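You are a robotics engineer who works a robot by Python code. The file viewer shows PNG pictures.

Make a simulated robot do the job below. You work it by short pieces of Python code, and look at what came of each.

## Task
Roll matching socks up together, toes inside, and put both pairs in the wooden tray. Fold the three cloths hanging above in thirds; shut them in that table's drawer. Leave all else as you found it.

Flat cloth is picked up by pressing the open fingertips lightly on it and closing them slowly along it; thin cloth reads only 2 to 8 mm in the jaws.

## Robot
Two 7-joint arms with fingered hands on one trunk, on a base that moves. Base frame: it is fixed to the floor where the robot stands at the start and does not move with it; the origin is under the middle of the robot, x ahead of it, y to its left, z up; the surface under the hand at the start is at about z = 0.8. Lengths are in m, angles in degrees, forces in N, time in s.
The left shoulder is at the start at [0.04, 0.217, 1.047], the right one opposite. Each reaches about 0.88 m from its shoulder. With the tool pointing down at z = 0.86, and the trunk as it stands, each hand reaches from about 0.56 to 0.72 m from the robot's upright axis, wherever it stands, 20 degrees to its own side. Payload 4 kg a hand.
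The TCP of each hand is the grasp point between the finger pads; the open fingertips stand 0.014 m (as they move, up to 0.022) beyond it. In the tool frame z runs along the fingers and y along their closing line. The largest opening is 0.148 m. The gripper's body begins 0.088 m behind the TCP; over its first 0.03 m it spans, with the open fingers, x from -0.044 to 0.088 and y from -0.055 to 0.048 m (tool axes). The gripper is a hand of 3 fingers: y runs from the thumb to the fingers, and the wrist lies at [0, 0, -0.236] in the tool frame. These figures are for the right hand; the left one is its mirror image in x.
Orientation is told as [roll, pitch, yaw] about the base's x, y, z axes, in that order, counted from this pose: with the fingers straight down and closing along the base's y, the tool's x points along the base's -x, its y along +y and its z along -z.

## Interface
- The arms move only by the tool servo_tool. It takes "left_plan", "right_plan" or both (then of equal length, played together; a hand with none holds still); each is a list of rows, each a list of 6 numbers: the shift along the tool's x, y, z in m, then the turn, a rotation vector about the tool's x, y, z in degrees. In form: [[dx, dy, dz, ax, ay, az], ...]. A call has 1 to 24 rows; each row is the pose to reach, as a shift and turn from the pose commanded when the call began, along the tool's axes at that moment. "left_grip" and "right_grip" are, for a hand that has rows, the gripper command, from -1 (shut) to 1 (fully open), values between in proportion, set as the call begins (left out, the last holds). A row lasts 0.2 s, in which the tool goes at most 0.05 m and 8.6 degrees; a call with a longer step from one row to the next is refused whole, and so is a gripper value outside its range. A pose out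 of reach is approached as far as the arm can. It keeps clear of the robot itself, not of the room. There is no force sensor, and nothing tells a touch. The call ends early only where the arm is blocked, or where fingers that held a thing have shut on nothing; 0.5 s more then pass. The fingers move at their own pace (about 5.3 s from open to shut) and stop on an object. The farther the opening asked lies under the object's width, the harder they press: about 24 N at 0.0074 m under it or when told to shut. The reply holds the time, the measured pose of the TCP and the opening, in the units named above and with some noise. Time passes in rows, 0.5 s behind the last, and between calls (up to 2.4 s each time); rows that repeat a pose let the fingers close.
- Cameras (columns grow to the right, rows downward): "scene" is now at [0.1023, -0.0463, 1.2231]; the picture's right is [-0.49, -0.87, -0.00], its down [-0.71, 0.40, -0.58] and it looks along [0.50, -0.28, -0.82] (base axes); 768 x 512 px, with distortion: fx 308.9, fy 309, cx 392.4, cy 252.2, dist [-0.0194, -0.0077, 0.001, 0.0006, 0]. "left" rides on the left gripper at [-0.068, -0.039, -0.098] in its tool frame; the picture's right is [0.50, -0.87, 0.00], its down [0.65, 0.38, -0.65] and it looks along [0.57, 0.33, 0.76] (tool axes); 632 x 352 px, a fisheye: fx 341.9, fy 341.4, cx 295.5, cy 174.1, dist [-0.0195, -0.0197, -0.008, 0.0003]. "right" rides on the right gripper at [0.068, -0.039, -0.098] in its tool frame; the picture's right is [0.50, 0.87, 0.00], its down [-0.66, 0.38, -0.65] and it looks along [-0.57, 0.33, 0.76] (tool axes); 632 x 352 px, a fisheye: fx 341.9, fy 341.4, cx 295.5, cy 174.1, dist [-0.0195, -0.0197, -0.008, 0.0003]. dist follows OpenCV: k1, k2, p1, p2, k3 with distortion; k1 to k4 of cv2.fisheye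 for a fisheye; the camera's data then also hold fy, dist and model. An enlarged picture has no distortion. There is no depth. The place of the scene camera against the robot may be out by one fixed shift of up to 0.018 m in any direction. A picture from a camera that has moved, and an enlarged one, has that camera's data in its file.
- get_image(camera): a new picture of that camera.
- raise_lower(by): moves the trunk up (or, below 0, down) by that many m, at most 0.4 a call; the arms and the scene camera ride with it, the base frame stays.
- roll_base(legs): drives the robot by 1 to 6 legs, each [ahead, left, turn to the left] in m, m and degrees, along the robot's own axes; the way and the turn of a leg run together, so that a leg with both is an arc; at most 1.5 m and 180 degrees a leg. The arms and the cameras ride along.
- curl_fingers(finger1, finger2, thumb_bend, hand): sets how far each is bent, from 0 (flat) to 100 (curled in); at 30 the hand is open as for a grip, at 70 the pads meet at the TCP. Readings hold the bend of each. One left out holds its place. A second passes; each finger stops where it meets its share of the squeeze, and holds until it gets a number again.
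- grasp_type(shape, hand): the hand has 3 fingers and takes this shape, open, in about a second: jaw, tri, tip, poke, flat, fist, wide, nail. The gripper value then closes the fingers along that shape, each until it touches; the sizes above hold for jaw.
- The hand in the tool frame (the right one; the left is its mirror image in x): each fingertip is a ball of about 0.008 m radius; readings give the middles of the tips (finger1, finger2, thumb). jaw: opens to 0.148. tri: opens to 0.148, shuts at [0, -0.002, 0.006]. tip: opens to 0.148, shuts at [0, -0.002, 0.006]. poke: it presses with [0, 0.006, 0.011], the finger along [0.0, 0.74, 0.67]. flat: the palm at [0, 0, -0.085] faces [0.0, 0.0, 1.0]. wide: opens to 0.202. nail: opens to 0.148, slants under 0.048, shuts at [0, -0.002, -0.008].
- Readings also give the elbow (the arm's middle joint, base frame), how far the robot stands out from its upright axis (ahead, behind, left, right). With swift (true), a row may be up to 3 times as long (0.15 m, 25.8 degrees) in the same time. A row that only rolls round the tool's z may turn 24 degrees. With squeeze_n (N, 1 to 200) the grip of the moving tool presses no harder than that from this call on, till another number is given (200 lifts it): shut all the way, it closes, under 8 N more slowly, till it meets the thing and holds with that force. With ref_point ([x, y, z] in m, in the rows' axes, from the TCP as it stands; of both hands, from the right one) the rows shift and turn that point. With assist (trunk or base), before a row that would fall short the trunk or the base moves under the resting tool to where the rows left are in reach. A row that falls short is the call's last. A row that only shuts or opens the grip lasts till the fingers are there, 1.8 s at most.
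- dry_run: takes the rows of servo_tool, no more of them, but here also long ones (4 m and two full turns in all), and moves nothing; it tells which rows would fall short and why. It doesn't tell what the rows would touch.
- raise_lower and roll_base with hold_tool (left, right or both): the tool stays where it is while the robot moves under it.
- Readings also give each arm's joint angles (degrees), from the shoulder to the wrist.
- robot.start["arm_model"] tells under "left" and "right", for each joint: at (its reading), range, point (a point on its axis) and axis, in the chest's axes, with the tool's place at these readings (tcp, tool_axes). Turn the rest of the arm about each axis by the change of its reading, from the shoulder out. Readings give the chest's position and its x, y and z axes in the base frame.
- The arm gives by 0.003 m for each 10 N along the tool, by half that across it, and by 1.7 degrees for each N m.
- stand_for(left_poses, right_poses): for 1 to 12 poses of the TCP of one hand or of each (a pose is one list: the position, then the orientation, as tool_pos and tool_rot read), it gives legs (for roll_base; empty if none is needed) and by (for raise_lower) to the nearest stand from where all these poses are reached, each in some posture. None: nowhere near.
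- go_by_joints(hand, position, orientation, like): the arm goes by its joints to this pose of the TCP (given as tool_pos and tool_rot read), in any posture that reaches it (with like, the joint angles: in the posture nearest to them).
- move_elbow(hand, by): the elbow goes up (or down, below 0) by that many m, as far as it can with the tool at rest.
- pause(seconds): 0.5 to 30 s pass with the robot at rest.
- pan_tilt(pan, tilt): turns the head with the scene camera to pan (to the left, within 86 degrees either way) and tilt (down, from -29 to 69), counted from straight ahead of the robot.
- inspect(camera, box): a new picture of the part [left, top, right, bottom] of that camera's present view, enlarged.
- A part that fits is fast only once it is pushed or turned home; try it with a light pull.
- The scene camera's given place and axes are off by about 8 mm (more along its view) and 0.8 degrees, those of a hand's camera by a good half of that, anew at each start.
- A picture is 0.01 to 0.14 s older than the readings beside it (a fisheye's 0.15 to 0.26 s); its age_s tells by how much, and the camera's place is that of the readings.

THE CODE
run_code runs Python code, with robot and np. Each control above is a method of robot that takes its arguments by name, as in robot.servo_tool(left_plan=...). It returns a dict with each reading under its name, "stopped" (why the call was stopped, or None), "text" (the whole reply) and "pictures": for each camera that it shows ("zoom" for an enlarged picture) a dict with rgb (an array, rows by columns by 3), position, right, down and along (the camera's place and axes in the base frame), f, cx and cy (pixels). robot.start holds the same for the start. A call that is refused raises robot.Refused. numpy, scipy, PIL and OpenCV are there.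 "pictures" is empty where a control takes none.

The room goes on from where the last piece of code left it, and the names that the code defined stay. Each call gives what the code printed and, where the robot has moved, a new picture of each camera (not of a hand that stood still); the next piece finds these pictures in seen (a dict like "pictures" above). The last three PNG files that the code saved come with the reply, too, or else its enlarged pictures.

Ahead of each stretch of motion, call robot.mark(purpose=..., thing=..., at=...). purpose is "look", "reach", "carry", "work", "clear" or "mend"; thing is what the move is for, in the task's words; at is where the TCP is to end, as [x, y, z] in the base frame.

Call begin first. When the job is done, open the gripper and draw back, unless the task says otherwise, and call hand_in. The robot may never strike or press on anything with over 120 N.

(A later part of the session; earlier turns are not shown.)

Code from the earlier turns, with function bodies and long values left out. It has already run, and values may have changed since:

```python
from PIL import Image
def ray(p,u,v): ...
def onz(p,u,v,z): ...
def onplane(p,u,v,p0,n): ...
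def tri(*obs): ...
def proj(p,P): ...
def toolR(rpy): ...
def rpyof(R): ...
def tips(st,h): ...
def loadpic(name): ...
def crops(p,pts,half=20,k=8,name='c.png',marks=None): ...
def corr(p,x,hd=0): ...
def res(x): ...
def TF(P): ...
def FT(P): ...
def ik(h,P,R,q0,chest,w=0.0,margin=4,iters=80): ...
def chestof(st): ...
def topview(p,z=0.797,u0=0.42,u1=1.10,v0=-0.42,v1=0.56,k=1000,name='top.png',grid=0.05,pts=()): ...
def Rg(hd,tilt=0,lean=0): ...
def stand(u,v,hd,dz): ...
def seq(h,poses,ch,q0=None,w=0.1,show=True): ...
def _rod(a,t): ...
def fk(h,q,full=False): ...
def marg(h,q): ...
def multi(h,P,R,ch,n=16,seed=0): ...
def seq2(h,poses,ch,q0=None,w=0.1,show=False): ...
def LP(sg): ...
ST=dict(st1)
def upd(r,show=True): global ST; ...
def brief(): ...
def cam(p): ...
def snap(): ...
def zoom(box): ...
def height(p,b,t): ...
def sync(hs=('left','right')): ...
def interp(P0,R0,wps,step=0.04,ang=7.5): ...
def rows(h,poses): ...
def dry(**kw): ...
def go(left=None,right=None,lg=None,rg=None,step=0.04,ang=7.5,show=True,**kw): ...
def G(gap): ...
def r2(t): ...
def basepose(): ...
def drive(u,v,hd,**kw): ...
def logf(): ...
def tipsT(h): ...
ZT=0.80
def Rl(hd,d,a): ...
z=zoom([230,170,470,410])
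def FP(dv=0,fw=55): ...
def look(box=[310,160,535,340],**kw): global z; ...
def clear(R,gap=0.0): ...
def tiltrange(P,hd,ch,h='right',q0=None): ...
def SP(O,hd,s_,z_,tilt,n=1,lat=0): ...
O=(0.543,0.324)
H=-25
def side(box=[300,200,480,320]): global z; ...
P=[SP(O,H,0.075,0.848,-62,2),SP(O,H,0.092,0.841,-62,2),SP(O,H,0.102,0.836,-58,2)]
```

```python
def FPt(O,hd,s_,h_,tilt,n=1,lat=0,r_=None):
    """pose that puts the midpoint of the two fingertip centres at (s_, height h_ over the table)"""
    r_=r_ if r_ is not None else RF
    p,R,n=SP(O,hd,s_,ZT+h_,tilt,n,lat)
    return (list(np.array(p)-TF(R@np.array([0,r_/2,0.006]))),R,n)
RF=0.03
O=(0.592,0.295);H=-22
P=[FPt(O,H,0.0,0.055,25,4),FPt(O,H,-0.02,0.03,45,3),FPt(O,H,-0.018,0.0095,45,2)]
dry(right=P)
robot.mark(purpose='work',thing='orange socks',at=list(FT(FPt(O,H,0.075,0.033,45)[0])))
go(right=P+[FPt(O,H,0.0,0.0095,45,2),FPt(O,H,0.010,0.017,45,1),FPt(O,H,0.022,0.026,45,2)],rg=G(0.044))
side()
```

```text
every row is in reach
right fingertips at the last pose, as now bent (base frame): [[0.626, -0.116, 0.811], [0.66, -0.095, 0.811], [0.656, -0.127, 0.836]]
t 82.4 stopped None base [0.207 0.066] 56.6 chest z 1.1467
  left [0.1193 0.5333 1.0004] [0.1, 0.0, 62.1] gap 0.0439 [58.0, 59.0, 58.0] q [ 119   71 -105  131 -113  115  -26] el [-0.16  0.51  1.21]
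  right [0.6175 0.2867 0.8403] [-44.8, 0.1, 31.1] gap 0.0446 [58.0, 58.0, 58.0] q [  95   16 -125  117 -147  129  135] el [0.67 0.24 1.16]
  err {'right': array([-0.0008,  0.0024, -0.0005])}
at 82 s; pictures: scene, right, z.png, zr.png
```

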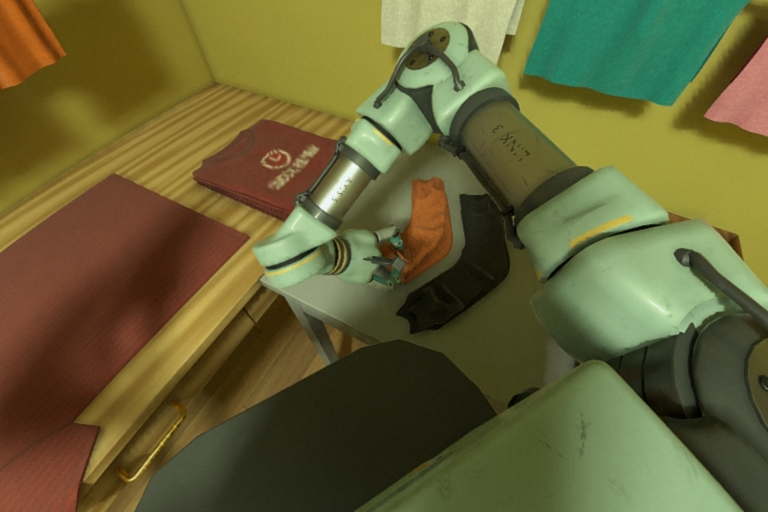

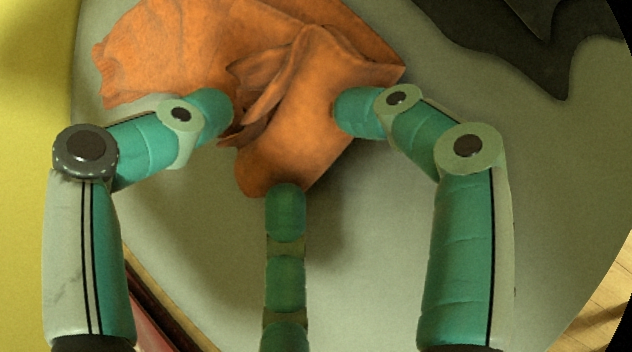

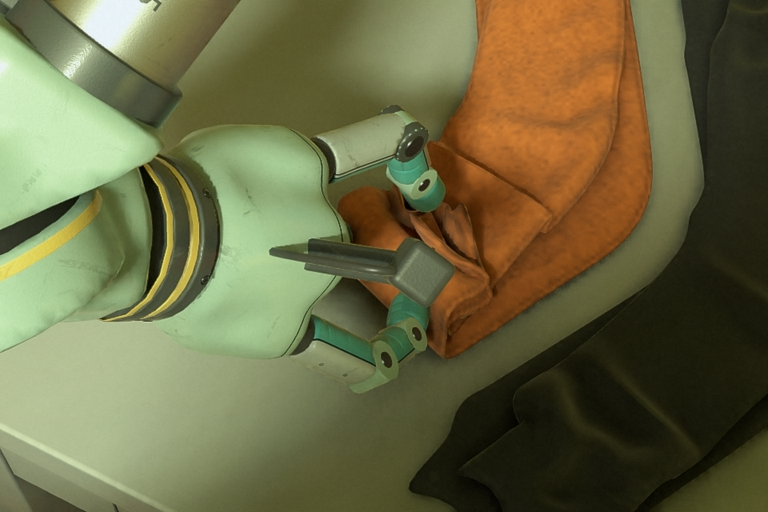

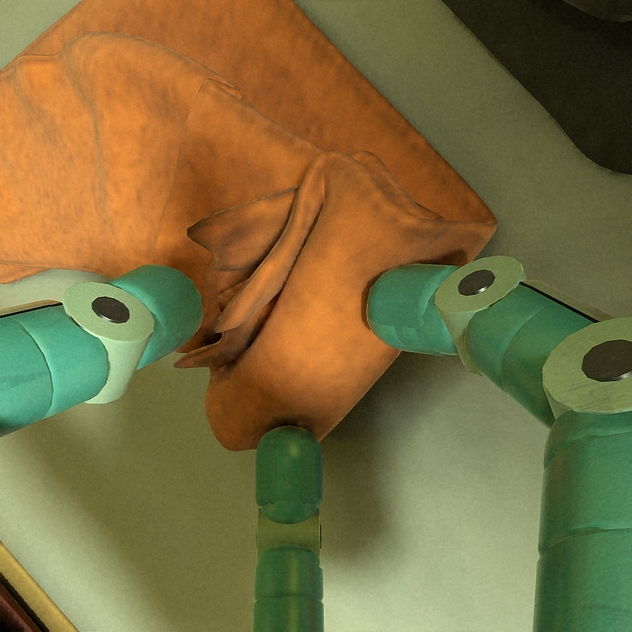

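```python
go(right=[FPt(O,H,0.04,0.033,45,2),FPt(O,H,0.06,0.034,45,2),FPt(O,H,0.08,0.030,45,2)])
side()
```

```text
t 84.1 stopped None base [0.207 0.066] 56.6 chest z 1.1467
  left [0.1195 0.5332 1.0005] [0.1, 0.0, 62.1] gap 0.0439 [58.0, 59.0, 58.0] q [ 119   71 -105  131 -113  115  -26] el [-0.16  0.51  1.21]
  right [0.6716 0.2644 0.8445] [-44.8, 0.1, 31.1] gap 0.0446 [58.0, 58.0, 58.0] q [  98   24 -129  119 -150  125  132] el [0.7  0.19 1.18]
  err {'right': array([-0.0005,  0.0018, -0.0003])}
at 84 s; pictures: scene, right, z.png, zr.png
```

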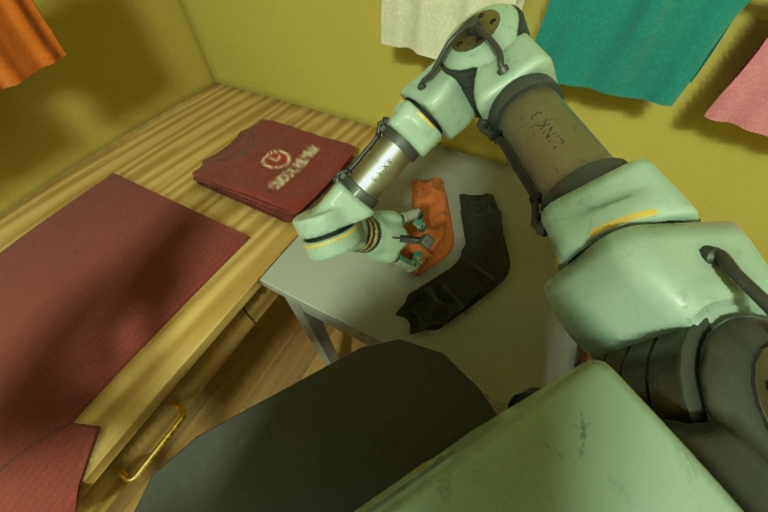

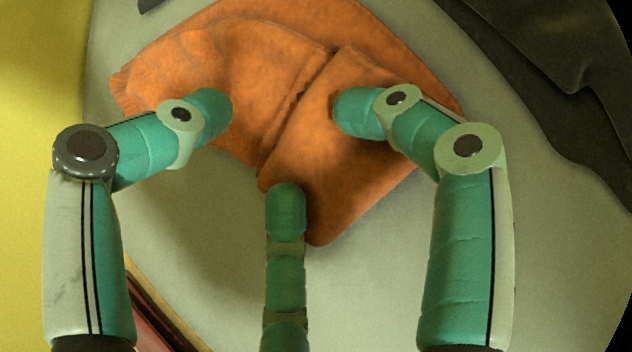

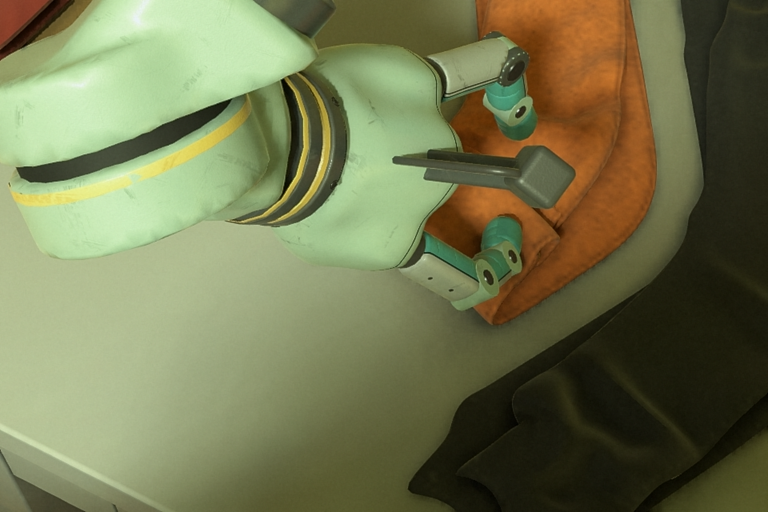

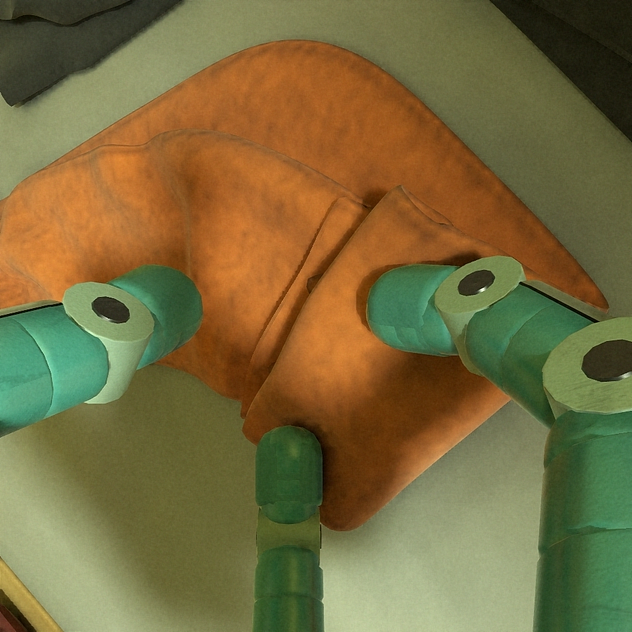

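```python
go(right=[FPt(O,H,0.076,0.046,45,1),FPt(O,H,0.045,0.052,42,2,lat=-0.004),FPt(O,H,0.015,0.04,40,2,lat=-0.008)])
def rtop(c,zz=0.812,w=0.14,name='top2.png',k=2400):
    p=robot.get_image(camera='right')['pictures']['right']
    topview(p,z=zz,name=name,u0=c[0]-w,u1=c[0]+w,v0=c[1]-w,v1=c[1]+w,k=k,grid=0.02)
side([330,170,510,290]);rtop((0.72,0.26))
```

```text
t 86.3 stopped None base [0.207 0.066] 56.6 chest z 1.1467
  left [0.1194 0.5333 1.0005] [0.1, 0.0, 62.1] gap 0.0439 [58.0, 59.0, 58.0] q [ 119   71 -105  131 -113  115  -26] el [-0.16  0.51  1.21]
  right [0.6097 0.281  0.8535] [-40.0, 0.0, 31.2] gap 0.0446 [58.0, 58.0, 58.0] q [  96   20 -121  121 -146  128  135] el [0.68 0.22 1.17]
  err {'right': array([-0.0002,  0.0019, -0.0007])}
at 86 s; pictures: scene, right, z.png, zr.png, top2.png
```

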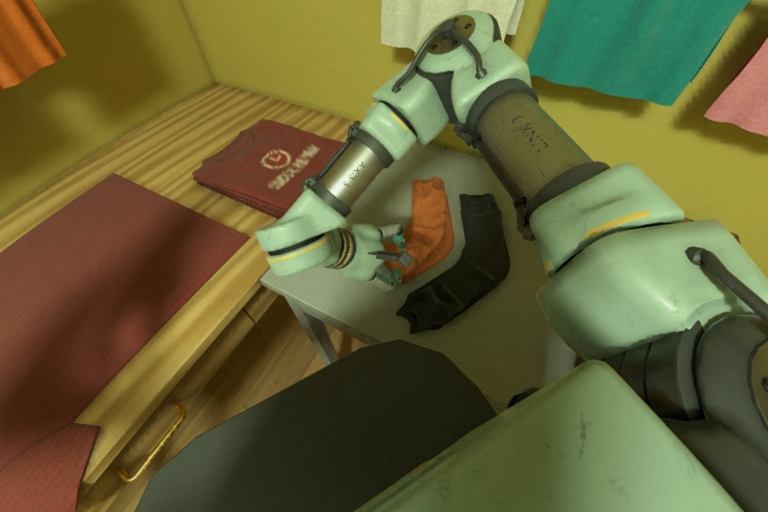

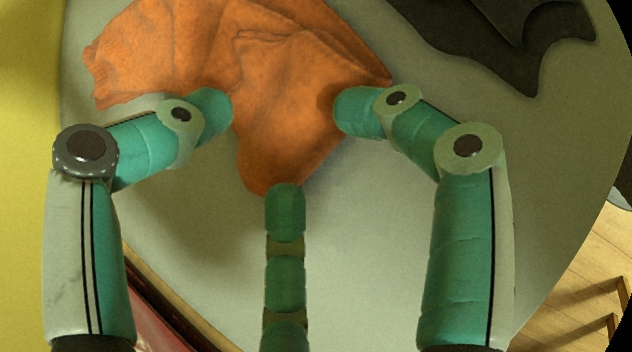

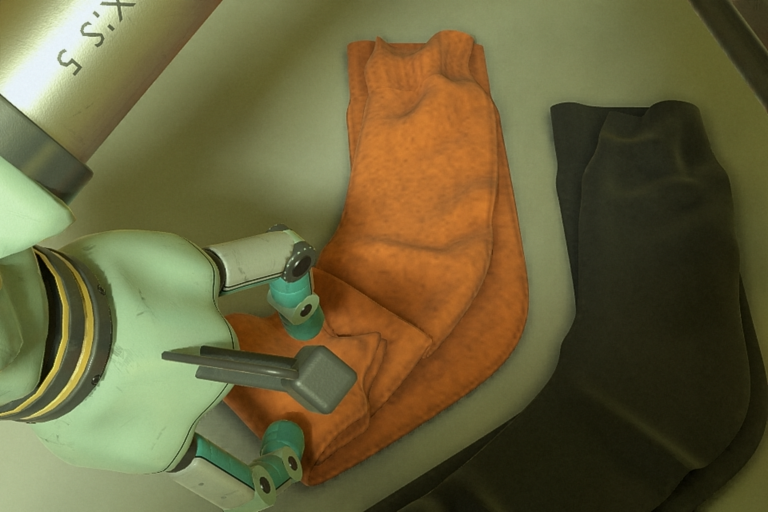

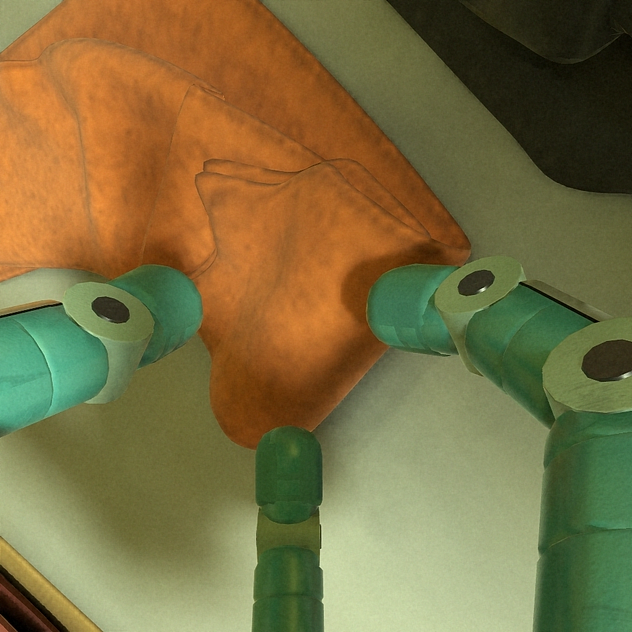

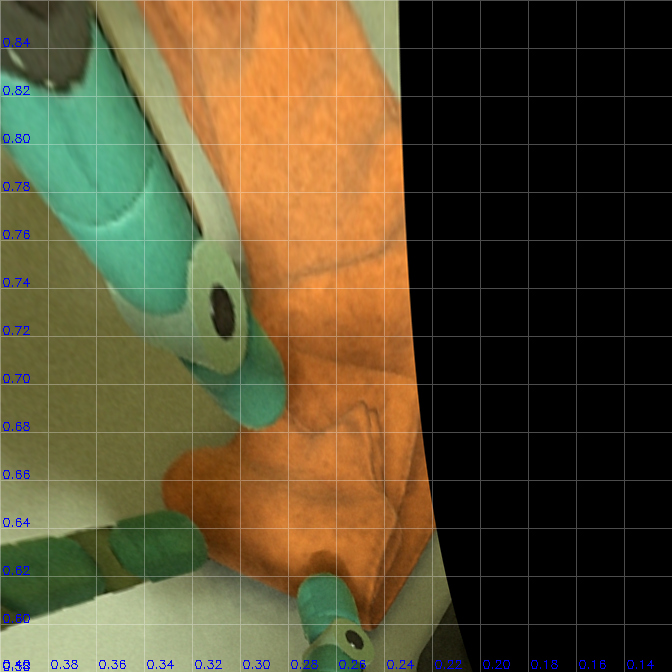

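```python
zr=robot.inspect(camera='right',box=[140,0,460,260])['pictures']['zoom']
for nm,a,b in[('spike',(380,336),(205,162)),('corner',(307,484),(470,255)),('shoulder',(368,410),(340,160)),('pleat',(432,347),(212,92))]:
    x,e=tri((z,*a),(zr,*b));print(nm,TF(x),e)
print(tipsT('right'))
print([np.round(TF(onz(zr,u,v,0.81)),3) for u,v in[(385,352),(320,425),(250,447),(212,400)]])
z2=zoom([380,235,450,295]);Image.fromarray(z2['rgb']).save('z.png')
```

```text
spike [0.6531 0.242  0.8527] [0.0029, 0.0029]
corner [0.5982 0.2498 0.8042] [0.0024, 0.0024]
shoulder [0.6135 0.2321 0.8563] [0.0002, 0.0002]
pleat [0.6795 0.2255 0.8244] [0.0015, 0.0015]
[[0.593  0.2606 0.839 ]
 [0.6123 0.3082 0.8396]
 [0.6343 0.2708 0.8683]]
[array([0.612, 0.279, 0.81 ]), array([0.626, 0.311, 0.81 ]), array([0.651, 0.333, 0.81 ]), array([0.672, 0.323, 0.81 ])]
at 86 s; pictures: z.png
```

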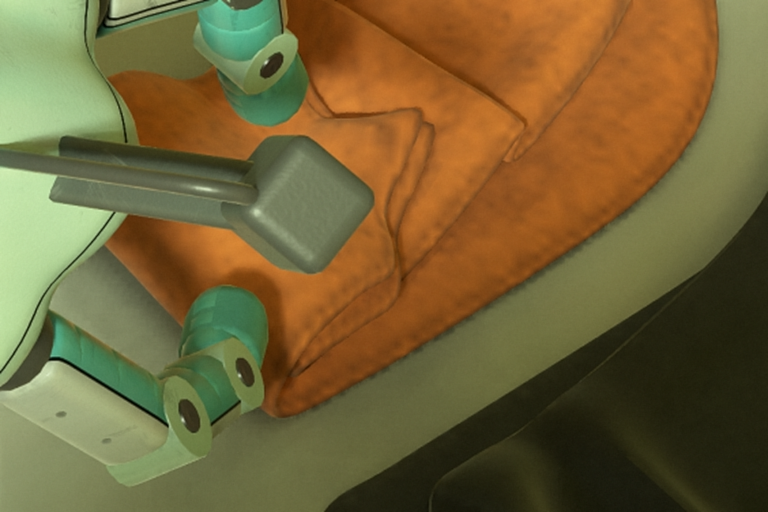

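```python
O=(0.615,0.286);H=-22
go(right=[FPt(O,H,-0.022,0.03,45,2),FPt(O,H,-0.018,0.0095,45,2)],show=False)
zr2=robot.inspect(camera='right',box=[140,0,460,260])['pictures']['zoom'];Image.fromarray(zr2['rgb']).save('zr2.png')
go(right=[FPt(O,H,0.0,0.0095,45,2),FPt(O,H,0.010,0.019,45,1),FPt(O,H,0.022,0.030,45,2),FPt(O,H,0.04,0.040,45,2)])
side([330,170,510,290])
```

```text
t 89.6 stopped None base [0.207 0.066] 56.6 chest z 1.1467
  left [0.1195 0.5332 1.0005] [0.1, 0.0, 62.1] gap 0.0439 [58.0, 59.0, 58.0] q [ 119   71 -105  131 -113  115  -26] el [-0.16  0.51  1.21]
  right [0.6575 0.2705 0.8541] [-44.8, 0.0, 31.2] gap 0.0446 [58.0, 58.0, 58.0] q [  99   22 -128  120 -148  126  132] el [0.7  0.2  1.18]
  err {'right': array([-0.0005,  0.0018, -0.0007])}
at 90 s; pictures: scene, right, zr2.png, z.png, zr.png
```

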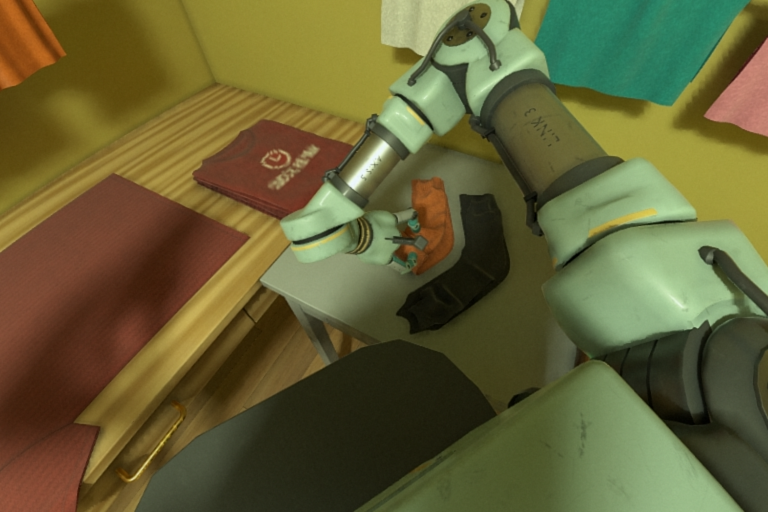

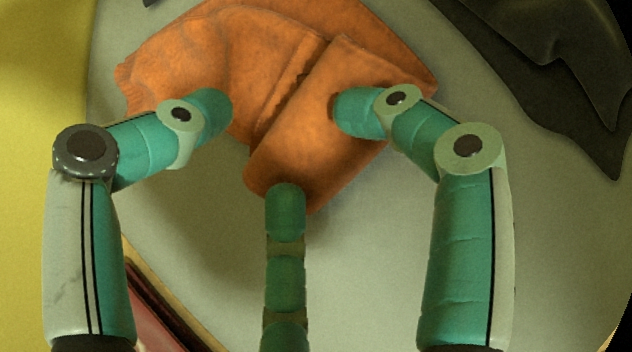

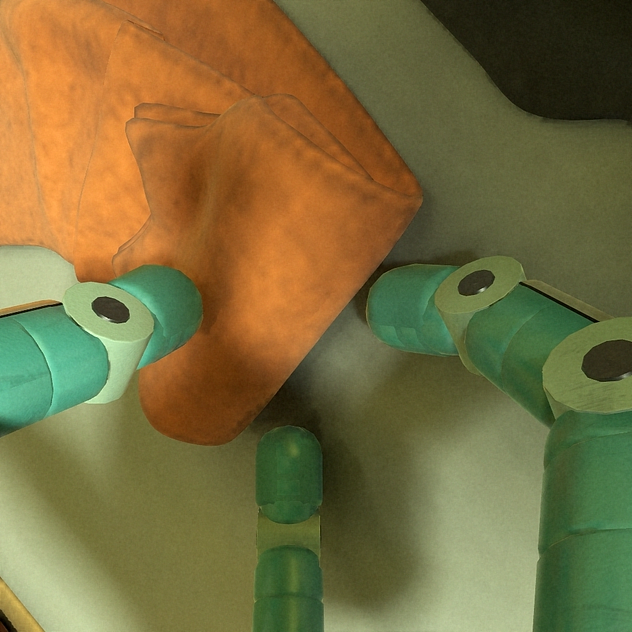

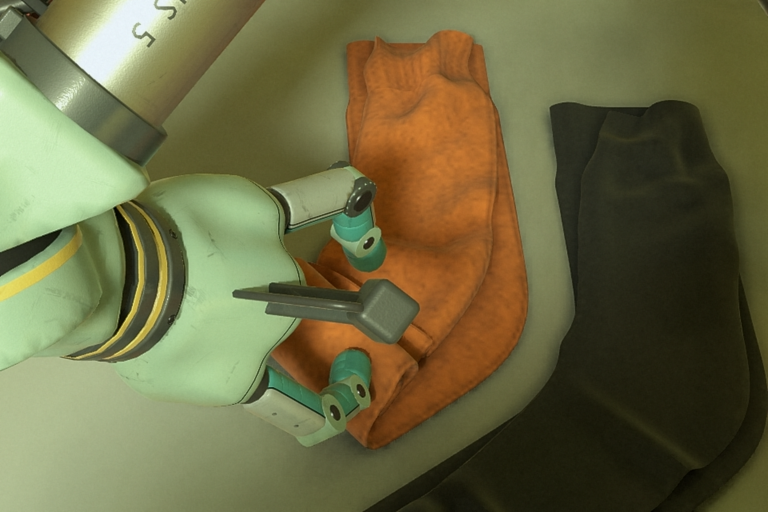

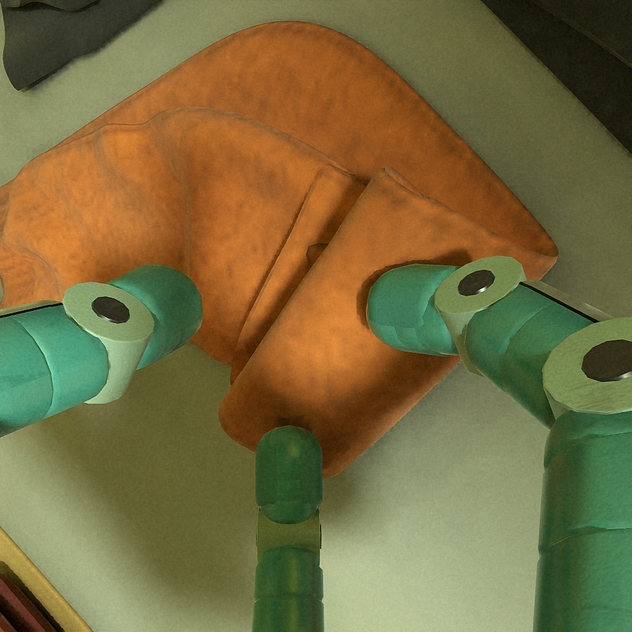

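```python
go(right=[FPt(O,H,0.06,0.040,45,2),FPt(O,H,0.08,0.034,45,2),FPt(O,H,0.094,0.026,45,2)],show=False)
zr2=robot.inspect(camera='right',box=[140,0,460,260])['pictures']['zoom'];Image.fromarray(zr2['rgb']).save('zr2.png')
go(right=[FPt(O,H,0.102,0.045,45,2),FPt(O,H,0.10,0.07,42,2)])
side([330,170,510,290])
```

```text
t 93.5 stopped None base [0.207 0.066] 56.6 chest z 1.1467
  left [0.1195 0.5331 1.0006] [0.1, 0.0, 62.1] gap 0.0439 [58.0, 59.0, 58.0] q [ 119   71 -105  131 -113  115  -26] el [-0.16  0.51  1.21]
  right [0.7142 0.2472 0.8837] [-42.1, -0.2, 31.3] gap 0.0452 [58.0, 58.0, 58.0] q [ 105   34 -130  123 -148  122  125] el [0.73 0.14 1.21]
  err {'right': array([-0.0001,  0.0014, -0.0008])}
at 94 s; pictures: scene, right, zr2.png, z.png, zr.png
```

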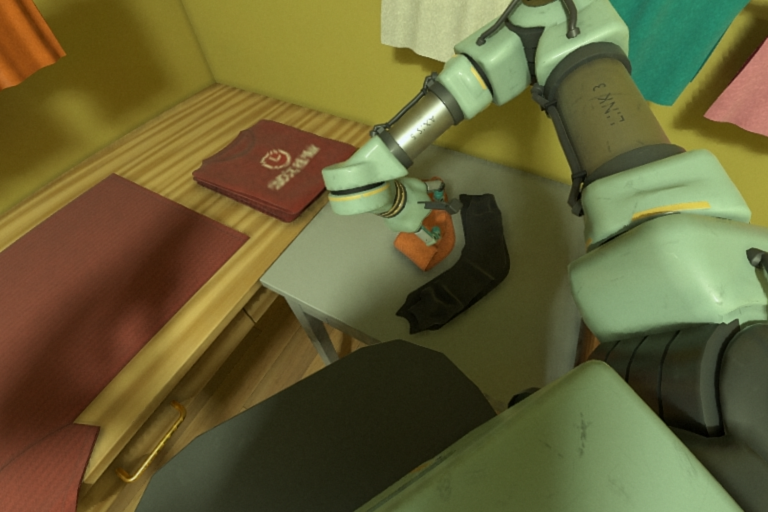

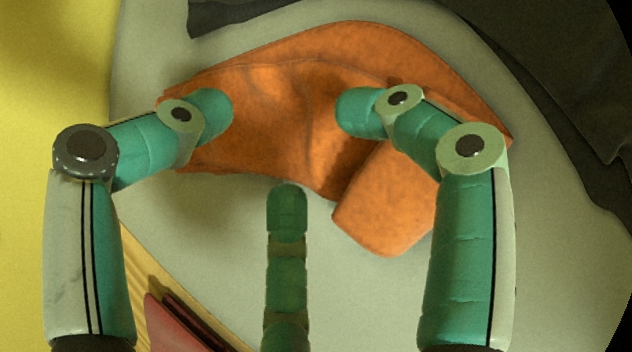

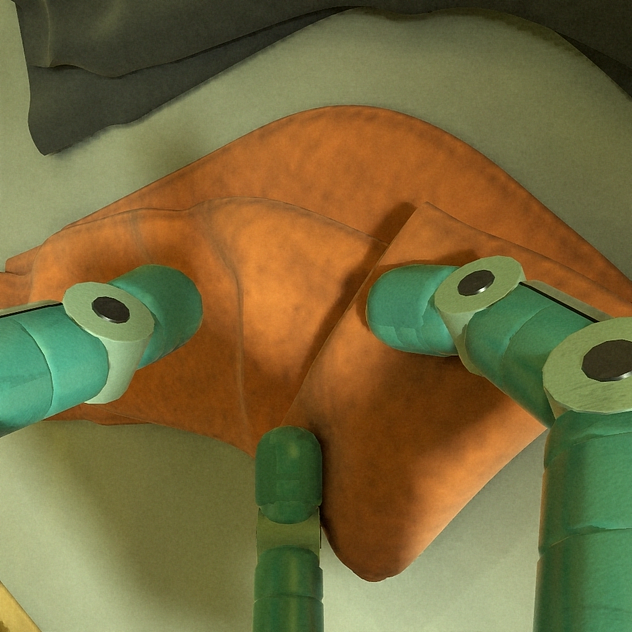

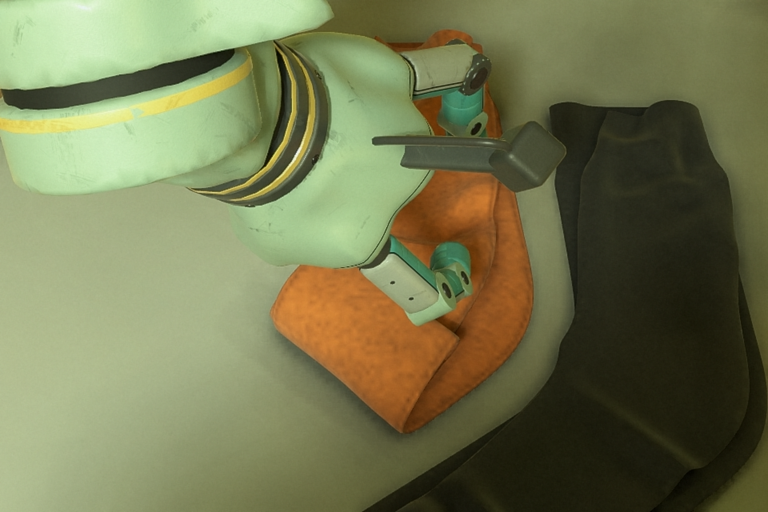

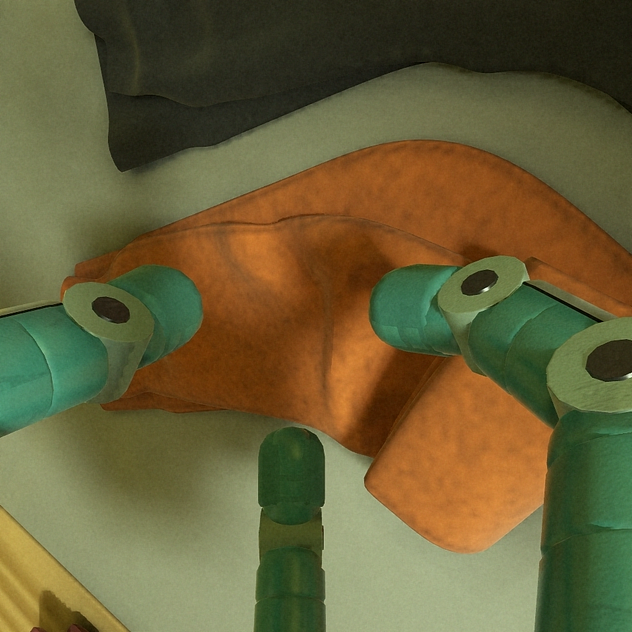

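```python
zr=robot.inspect(camera='right',box=[140,0,460,260])['pictures']['zoom']
for nm,a,b in[('frontR',(459,337),(530,260))]:
    x,e=tri((z,*a),(zr,*b));print(nm,TF(x),e)
print('frontR',[TF(v) if i==0 else v for i,v in enumerate(tri((zr2,427,203),(zr,530,260)))])
for zz in(0.805,0.82,0.835): print(zz,[np.round(TF(onz(z,u,v,zz))[:2],3) for u,v in[(404,432),(273,315),(459,337)]],[np.round(TF(onz(zr,u,v,zz))[:2],3) for u,v in[(470,552),(365,485)]])
topview(z,z=0.815,name='top1.png',u0=0.58,u1=0.92,v0=0.14,v1=0.42,k=2400,grid=0.02)
```

```text
frontR [0.6922 0.2138 0.8254] [0.0029, 0.0029]
frontR [array([0.6834, 0.2057, 0.8623]), [0.002, 0.002]]
0.805 [array([0.643, 0.223]), array([0.678, 0.309]), array([0.707, 0.22 ])] [array([0.678, 0.313]), array([0.725, 0.311])]
0.82 [array([0.634, 0.22 ]), array([0.668, 0.304]), array([0.696, 0.218])] [array([0.676, 0.303]), array([0.719, 0.301])]
0.835 [array([0.624, 0.217]), array([0.657, 0.299]), array([0.685, 0.215])] [array([0.674, 0.293]), array([0.713, 0.292])]
at 94 s; pictures: top1.png
```

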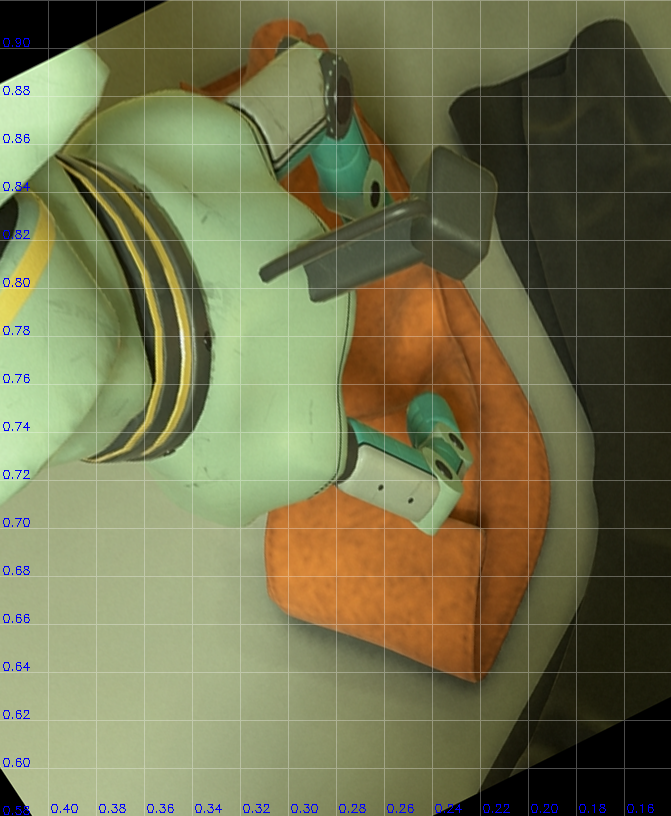

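```python
def FP2(p,hd,h_,tilt,n=1):
    R=Rg(hd+180,tilt);return (list(np.array([p[0],p[1],ZT+h_])-TF(R@np.array([0,RF/2,0.006]))),R,n)
def stroke(O,h0,h1,t0=45,t1=45,D=0.040,L=0.10,back=0.02):
    dv=lambda a:np.array([np.cos(np.radians(a)),np.sin(np.radians(a))])
    O=np.array(O,float)
    pre=[FP2(O-dv(h0)*(back+0.004),h0,0.04,t0,2),FP2(O-dv(h0)*back,h0,0.0095,t0,2)]
    prof=[(0.0,0.0095,2),(0.10,0.0095+0.30*(D-0.0075),1),(0.22,0.0095+0.66*(D-0.0075),2),(0.40,D+0.002,2),(0.61,D+0.003,2),(0.83,D-0.002,2),(1.0,D-0.010,2)]
    out=[];p=O.copy();f0=0
    for f,h_,n in prof:
        p=p+dv(h0+(h1-h0)*(f+f0)/2)*L*(f-f0);f0=f
        out.append(FP2(p,h0+(h1-h0)*f,h_,t0+(t1-t0)*f,n))
    post=[FP2(p+dv(h1)*0.008,h1,D+0.010,t1,2),FP2(p+dv(h1)*0.006,h1,D+0.034,t1,2)]
    return pre,out,post
O=(0.656,0.263)
pre,mid,post=stroke(O,-19,8,45,32,D=0.041,L=0.105)
over=[FP2((0.645,0.268),-19,0.068,43,3)]
t=dry(right=over+pre+mid+post)
```

```text
every row is in reach
right fingertips at the last pose, as now bent (base frame): [[0.753, -0.279, 0.874], [0.778, -0.234, 0.874], [0.799, -0.275, 0.898]]
at 94 s; pictures: scene
```

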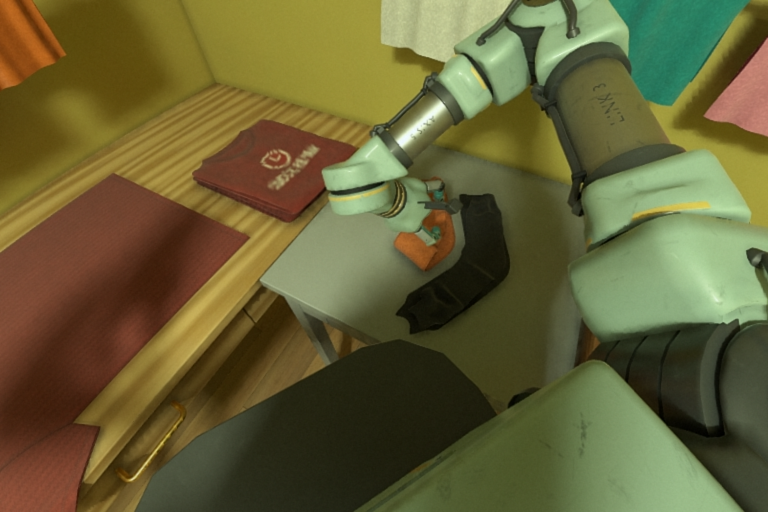

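```python
robot.mark(purpose='work',thing='orange socks',at=list(FT(mid[-1][0])))
go(right=over+pre+mid[:4],show=False)
zr2=robot.inspect(camera='right',box=[140,0,460,260])['pictures']['zoom'];Image.fromarray(zr2['rgb']).save('zr2.png')
go(right=mid[4:]+post)
z=zoom([350,170,500,270]);Image.fromarray(z['rgb']).save('z.png')
topview(z,z=0.815,name='top1.png',u0=0.62,u1=0.94,v0=0.14,v1=0.42,k=2400,grid=0.02)
```

```text
t 99.8 stopped None base [0.207 0.066] 56.6 chest z 1.1458
  left [0.1199 0.5328 1.0007] [0.2, 0.0, 62.1] gap 0.0439 [58.0, 59.0, 58.0] q [ 119   71 -105  131 -112  115  -26] el [-0.16  0.51  1.21]
  right [0.7755 0.2567 0.8873] [-32.1, -0.1, 61.0] gap 0.0439 [58.0, 58.0, 58.0] q [ 113   52 -134  126 -150   94   99] el [0.76 0.02 1.22]
  err {'right': array([ 0.0005,  0.0015, -0.0007])}
at 100 s; pictures: scene, right, zr2.png, z.png, top1.png
```

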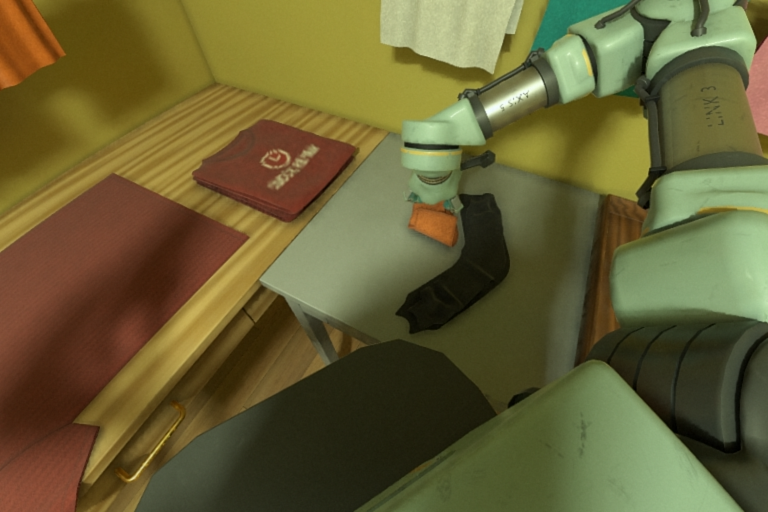

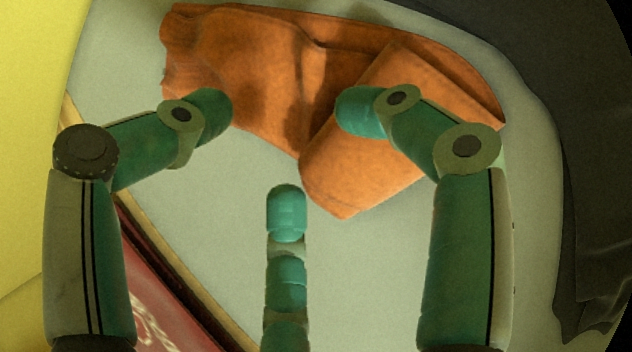

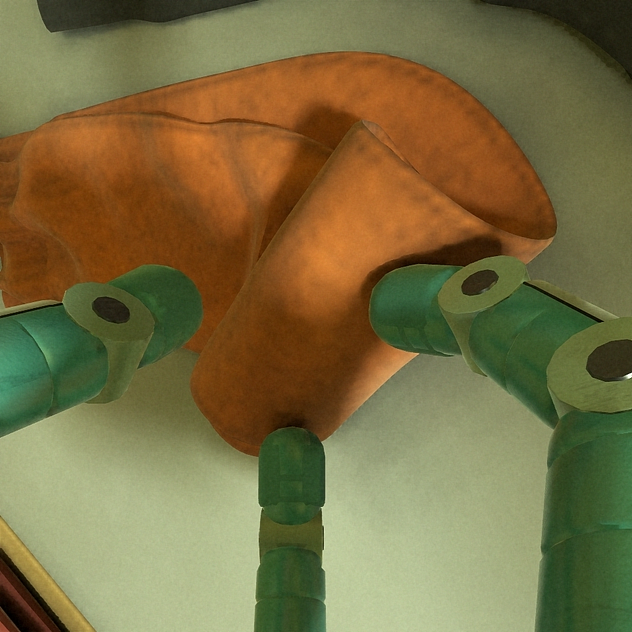

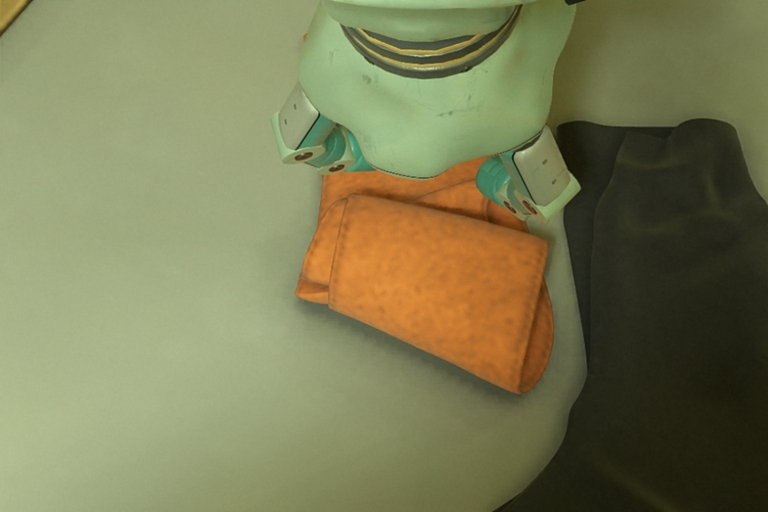

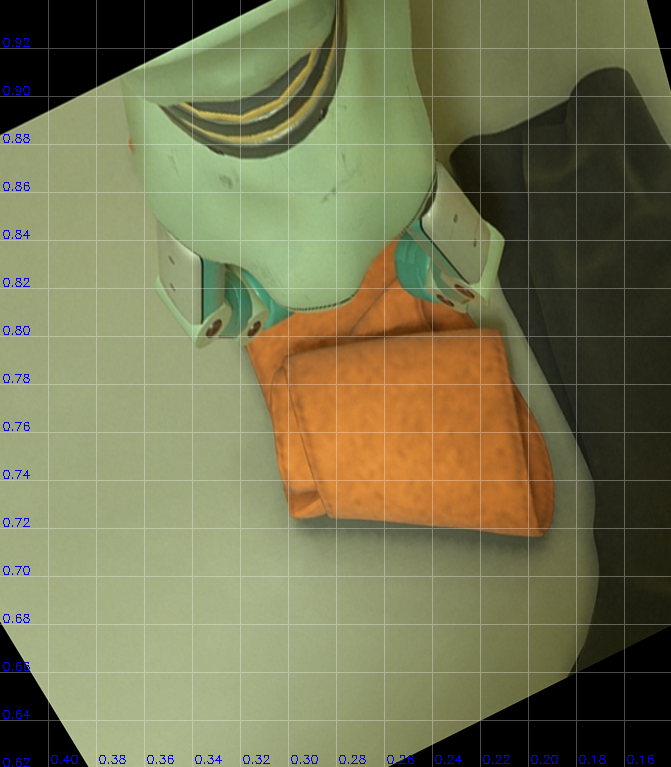

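```python
O=(0.721,0.249)
pre,mid,post=stroke(O,-3,26,42,25,D=0.044,L=0.118)
over=[FP2((0.71,0.25),-3,0.072,40,3)]
t=dry(right=over+pre+mid+post)
```

```text
every row is in reach
right fingertips at the last pose, as now bent (base frame): [[0.833, -0.311, 0.877], [0.843, -0.259, 0.877], [0.878, -0.293, 0.896]]
at 101 s; pictures: scene
```

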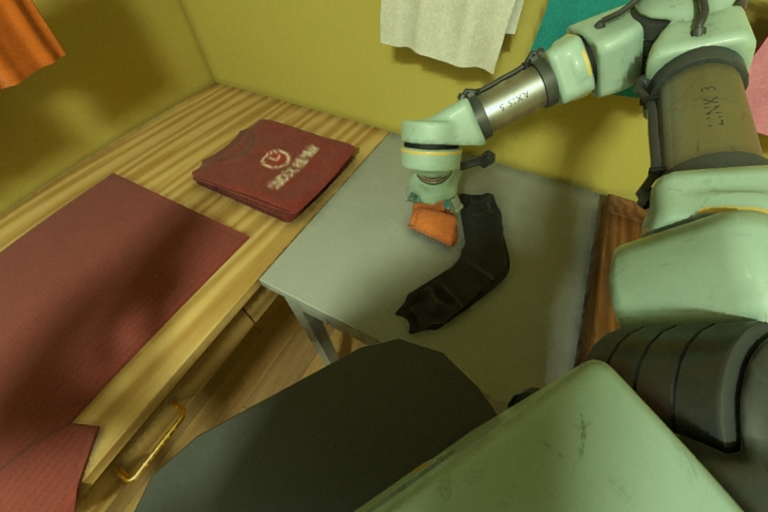

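```python
robot.mark(purpose='work',thing='orange socks',at=list(FT(mid[-1][0])))
go(right=over+pre+mid[:4],show=False)
zr2=robot.inspect(camera='right',box=[140,0,460,260])['pictures']['zoom'];Image.fromarray(zr2['rgb']).save('zr2.png')
go(right=mid[4:]+post)
z=zoom([350,150,500,250]);Image.fromarray(z['rgb']).save('z.png')
topview(z,z=0.815,name='top1.png',u0=0.68,u1=1.0,v0=0.14,v1=0.42,k=2400,grid=0.02)
```

```text
t 107.6 stopped None base [0.207 0.066] 56.6 chest z 1.1478
  left [0.1202 0.5327 1.0008] [0.2, 0.0, 62.1] gap 0.0439 [58.0, 59.0, 58.0] q [ 119   71 -105  131 -113  115  -26] el [-0.16  0.51  1.21]
  right [0.8512 0.2811 0.8889] [-25.1, 0.2, 79.0] gap 0.0446 [58.0, 59.0, 58.0] q [ 109   61 -125  107 -135   77   62] el [ 0.77 -0.03  1.2 ]
  err {'right': array([ 0.0005,  0.0013, -0.0009])}
at 108 s; pictures: scene, right, zr2.png, z.png, top1.png
```

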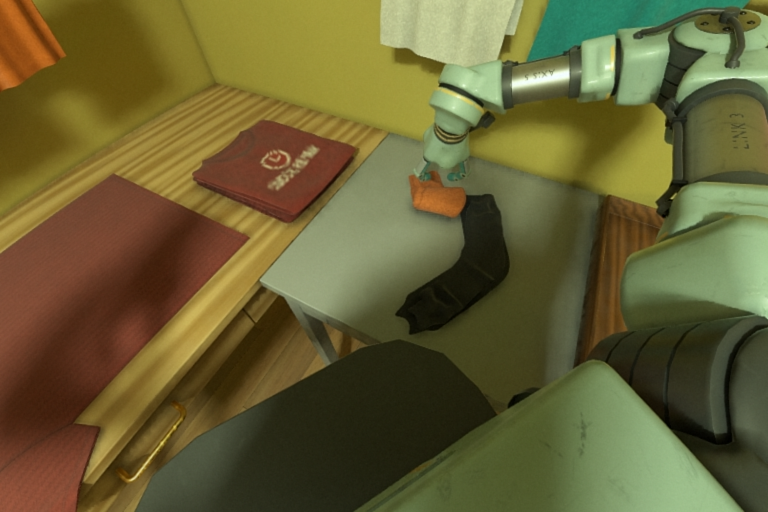

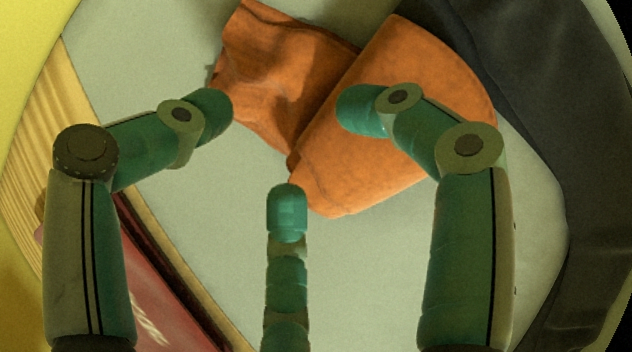

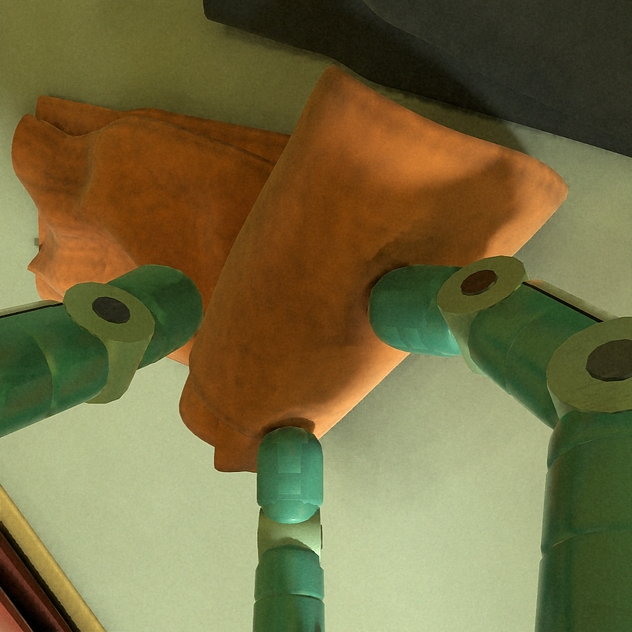

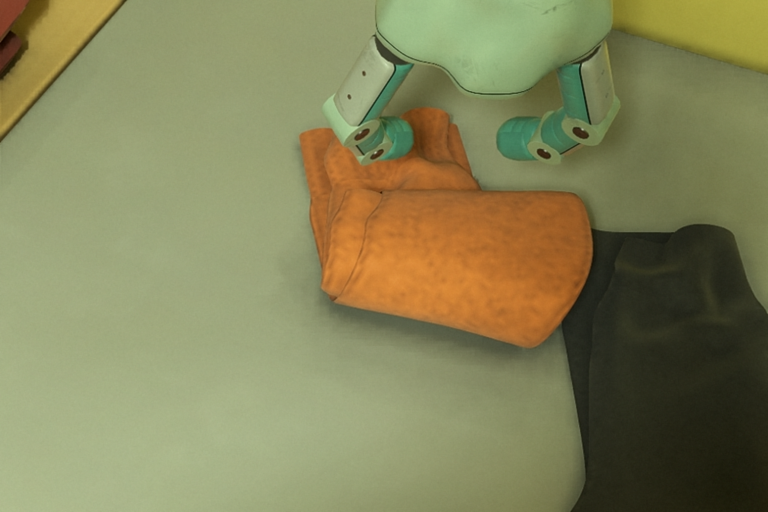

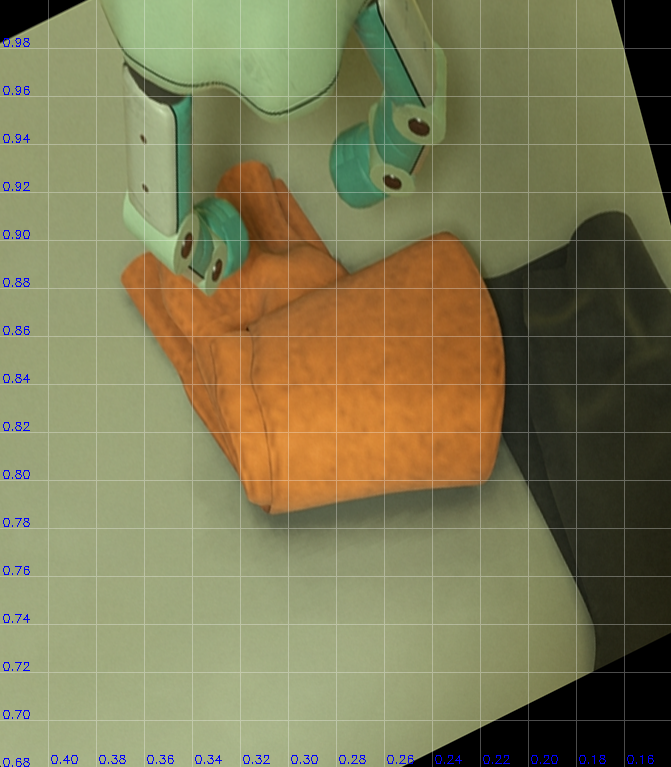

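```python
O=(0.793,0.270)
pre,mid,post=stroke(O,9,32,42,28,D=0.047,L=0.125)
over=[FP2((0.78,0.268),9,0.078,38,3)]
t=dry(right=over+pre+mid+post)
```

```text
every row is in reach
right fingertips at the last pose, as now bent (base frame): [[0.92, -0.323, 0.88], [0.924, -0.271, 0.881], [0.962, -0.299, 0.902]]
at 108 s; pictures: scene
```

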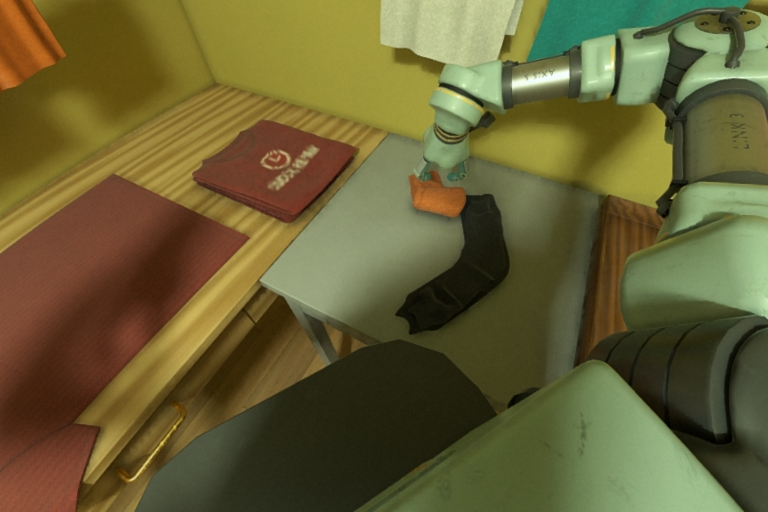

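```python
robot.mark(purpose='work',thing='orange socks',at=list(FT(mid[-1][0])))
go(right=over+pre+mid[:4],show=False)
zr2=robot.inspect(camera='right',box=[140,0,460,260])['pictures']['zoom'];Image.fromarray(zr2['rgb']).save('zr2.png')
z=zoom([370,140,520,240]);Image.fromarray(z['rgb']).save('z.png')
```

```text
at 111 s; pictures: scene, right, zr2.png, z.png
```

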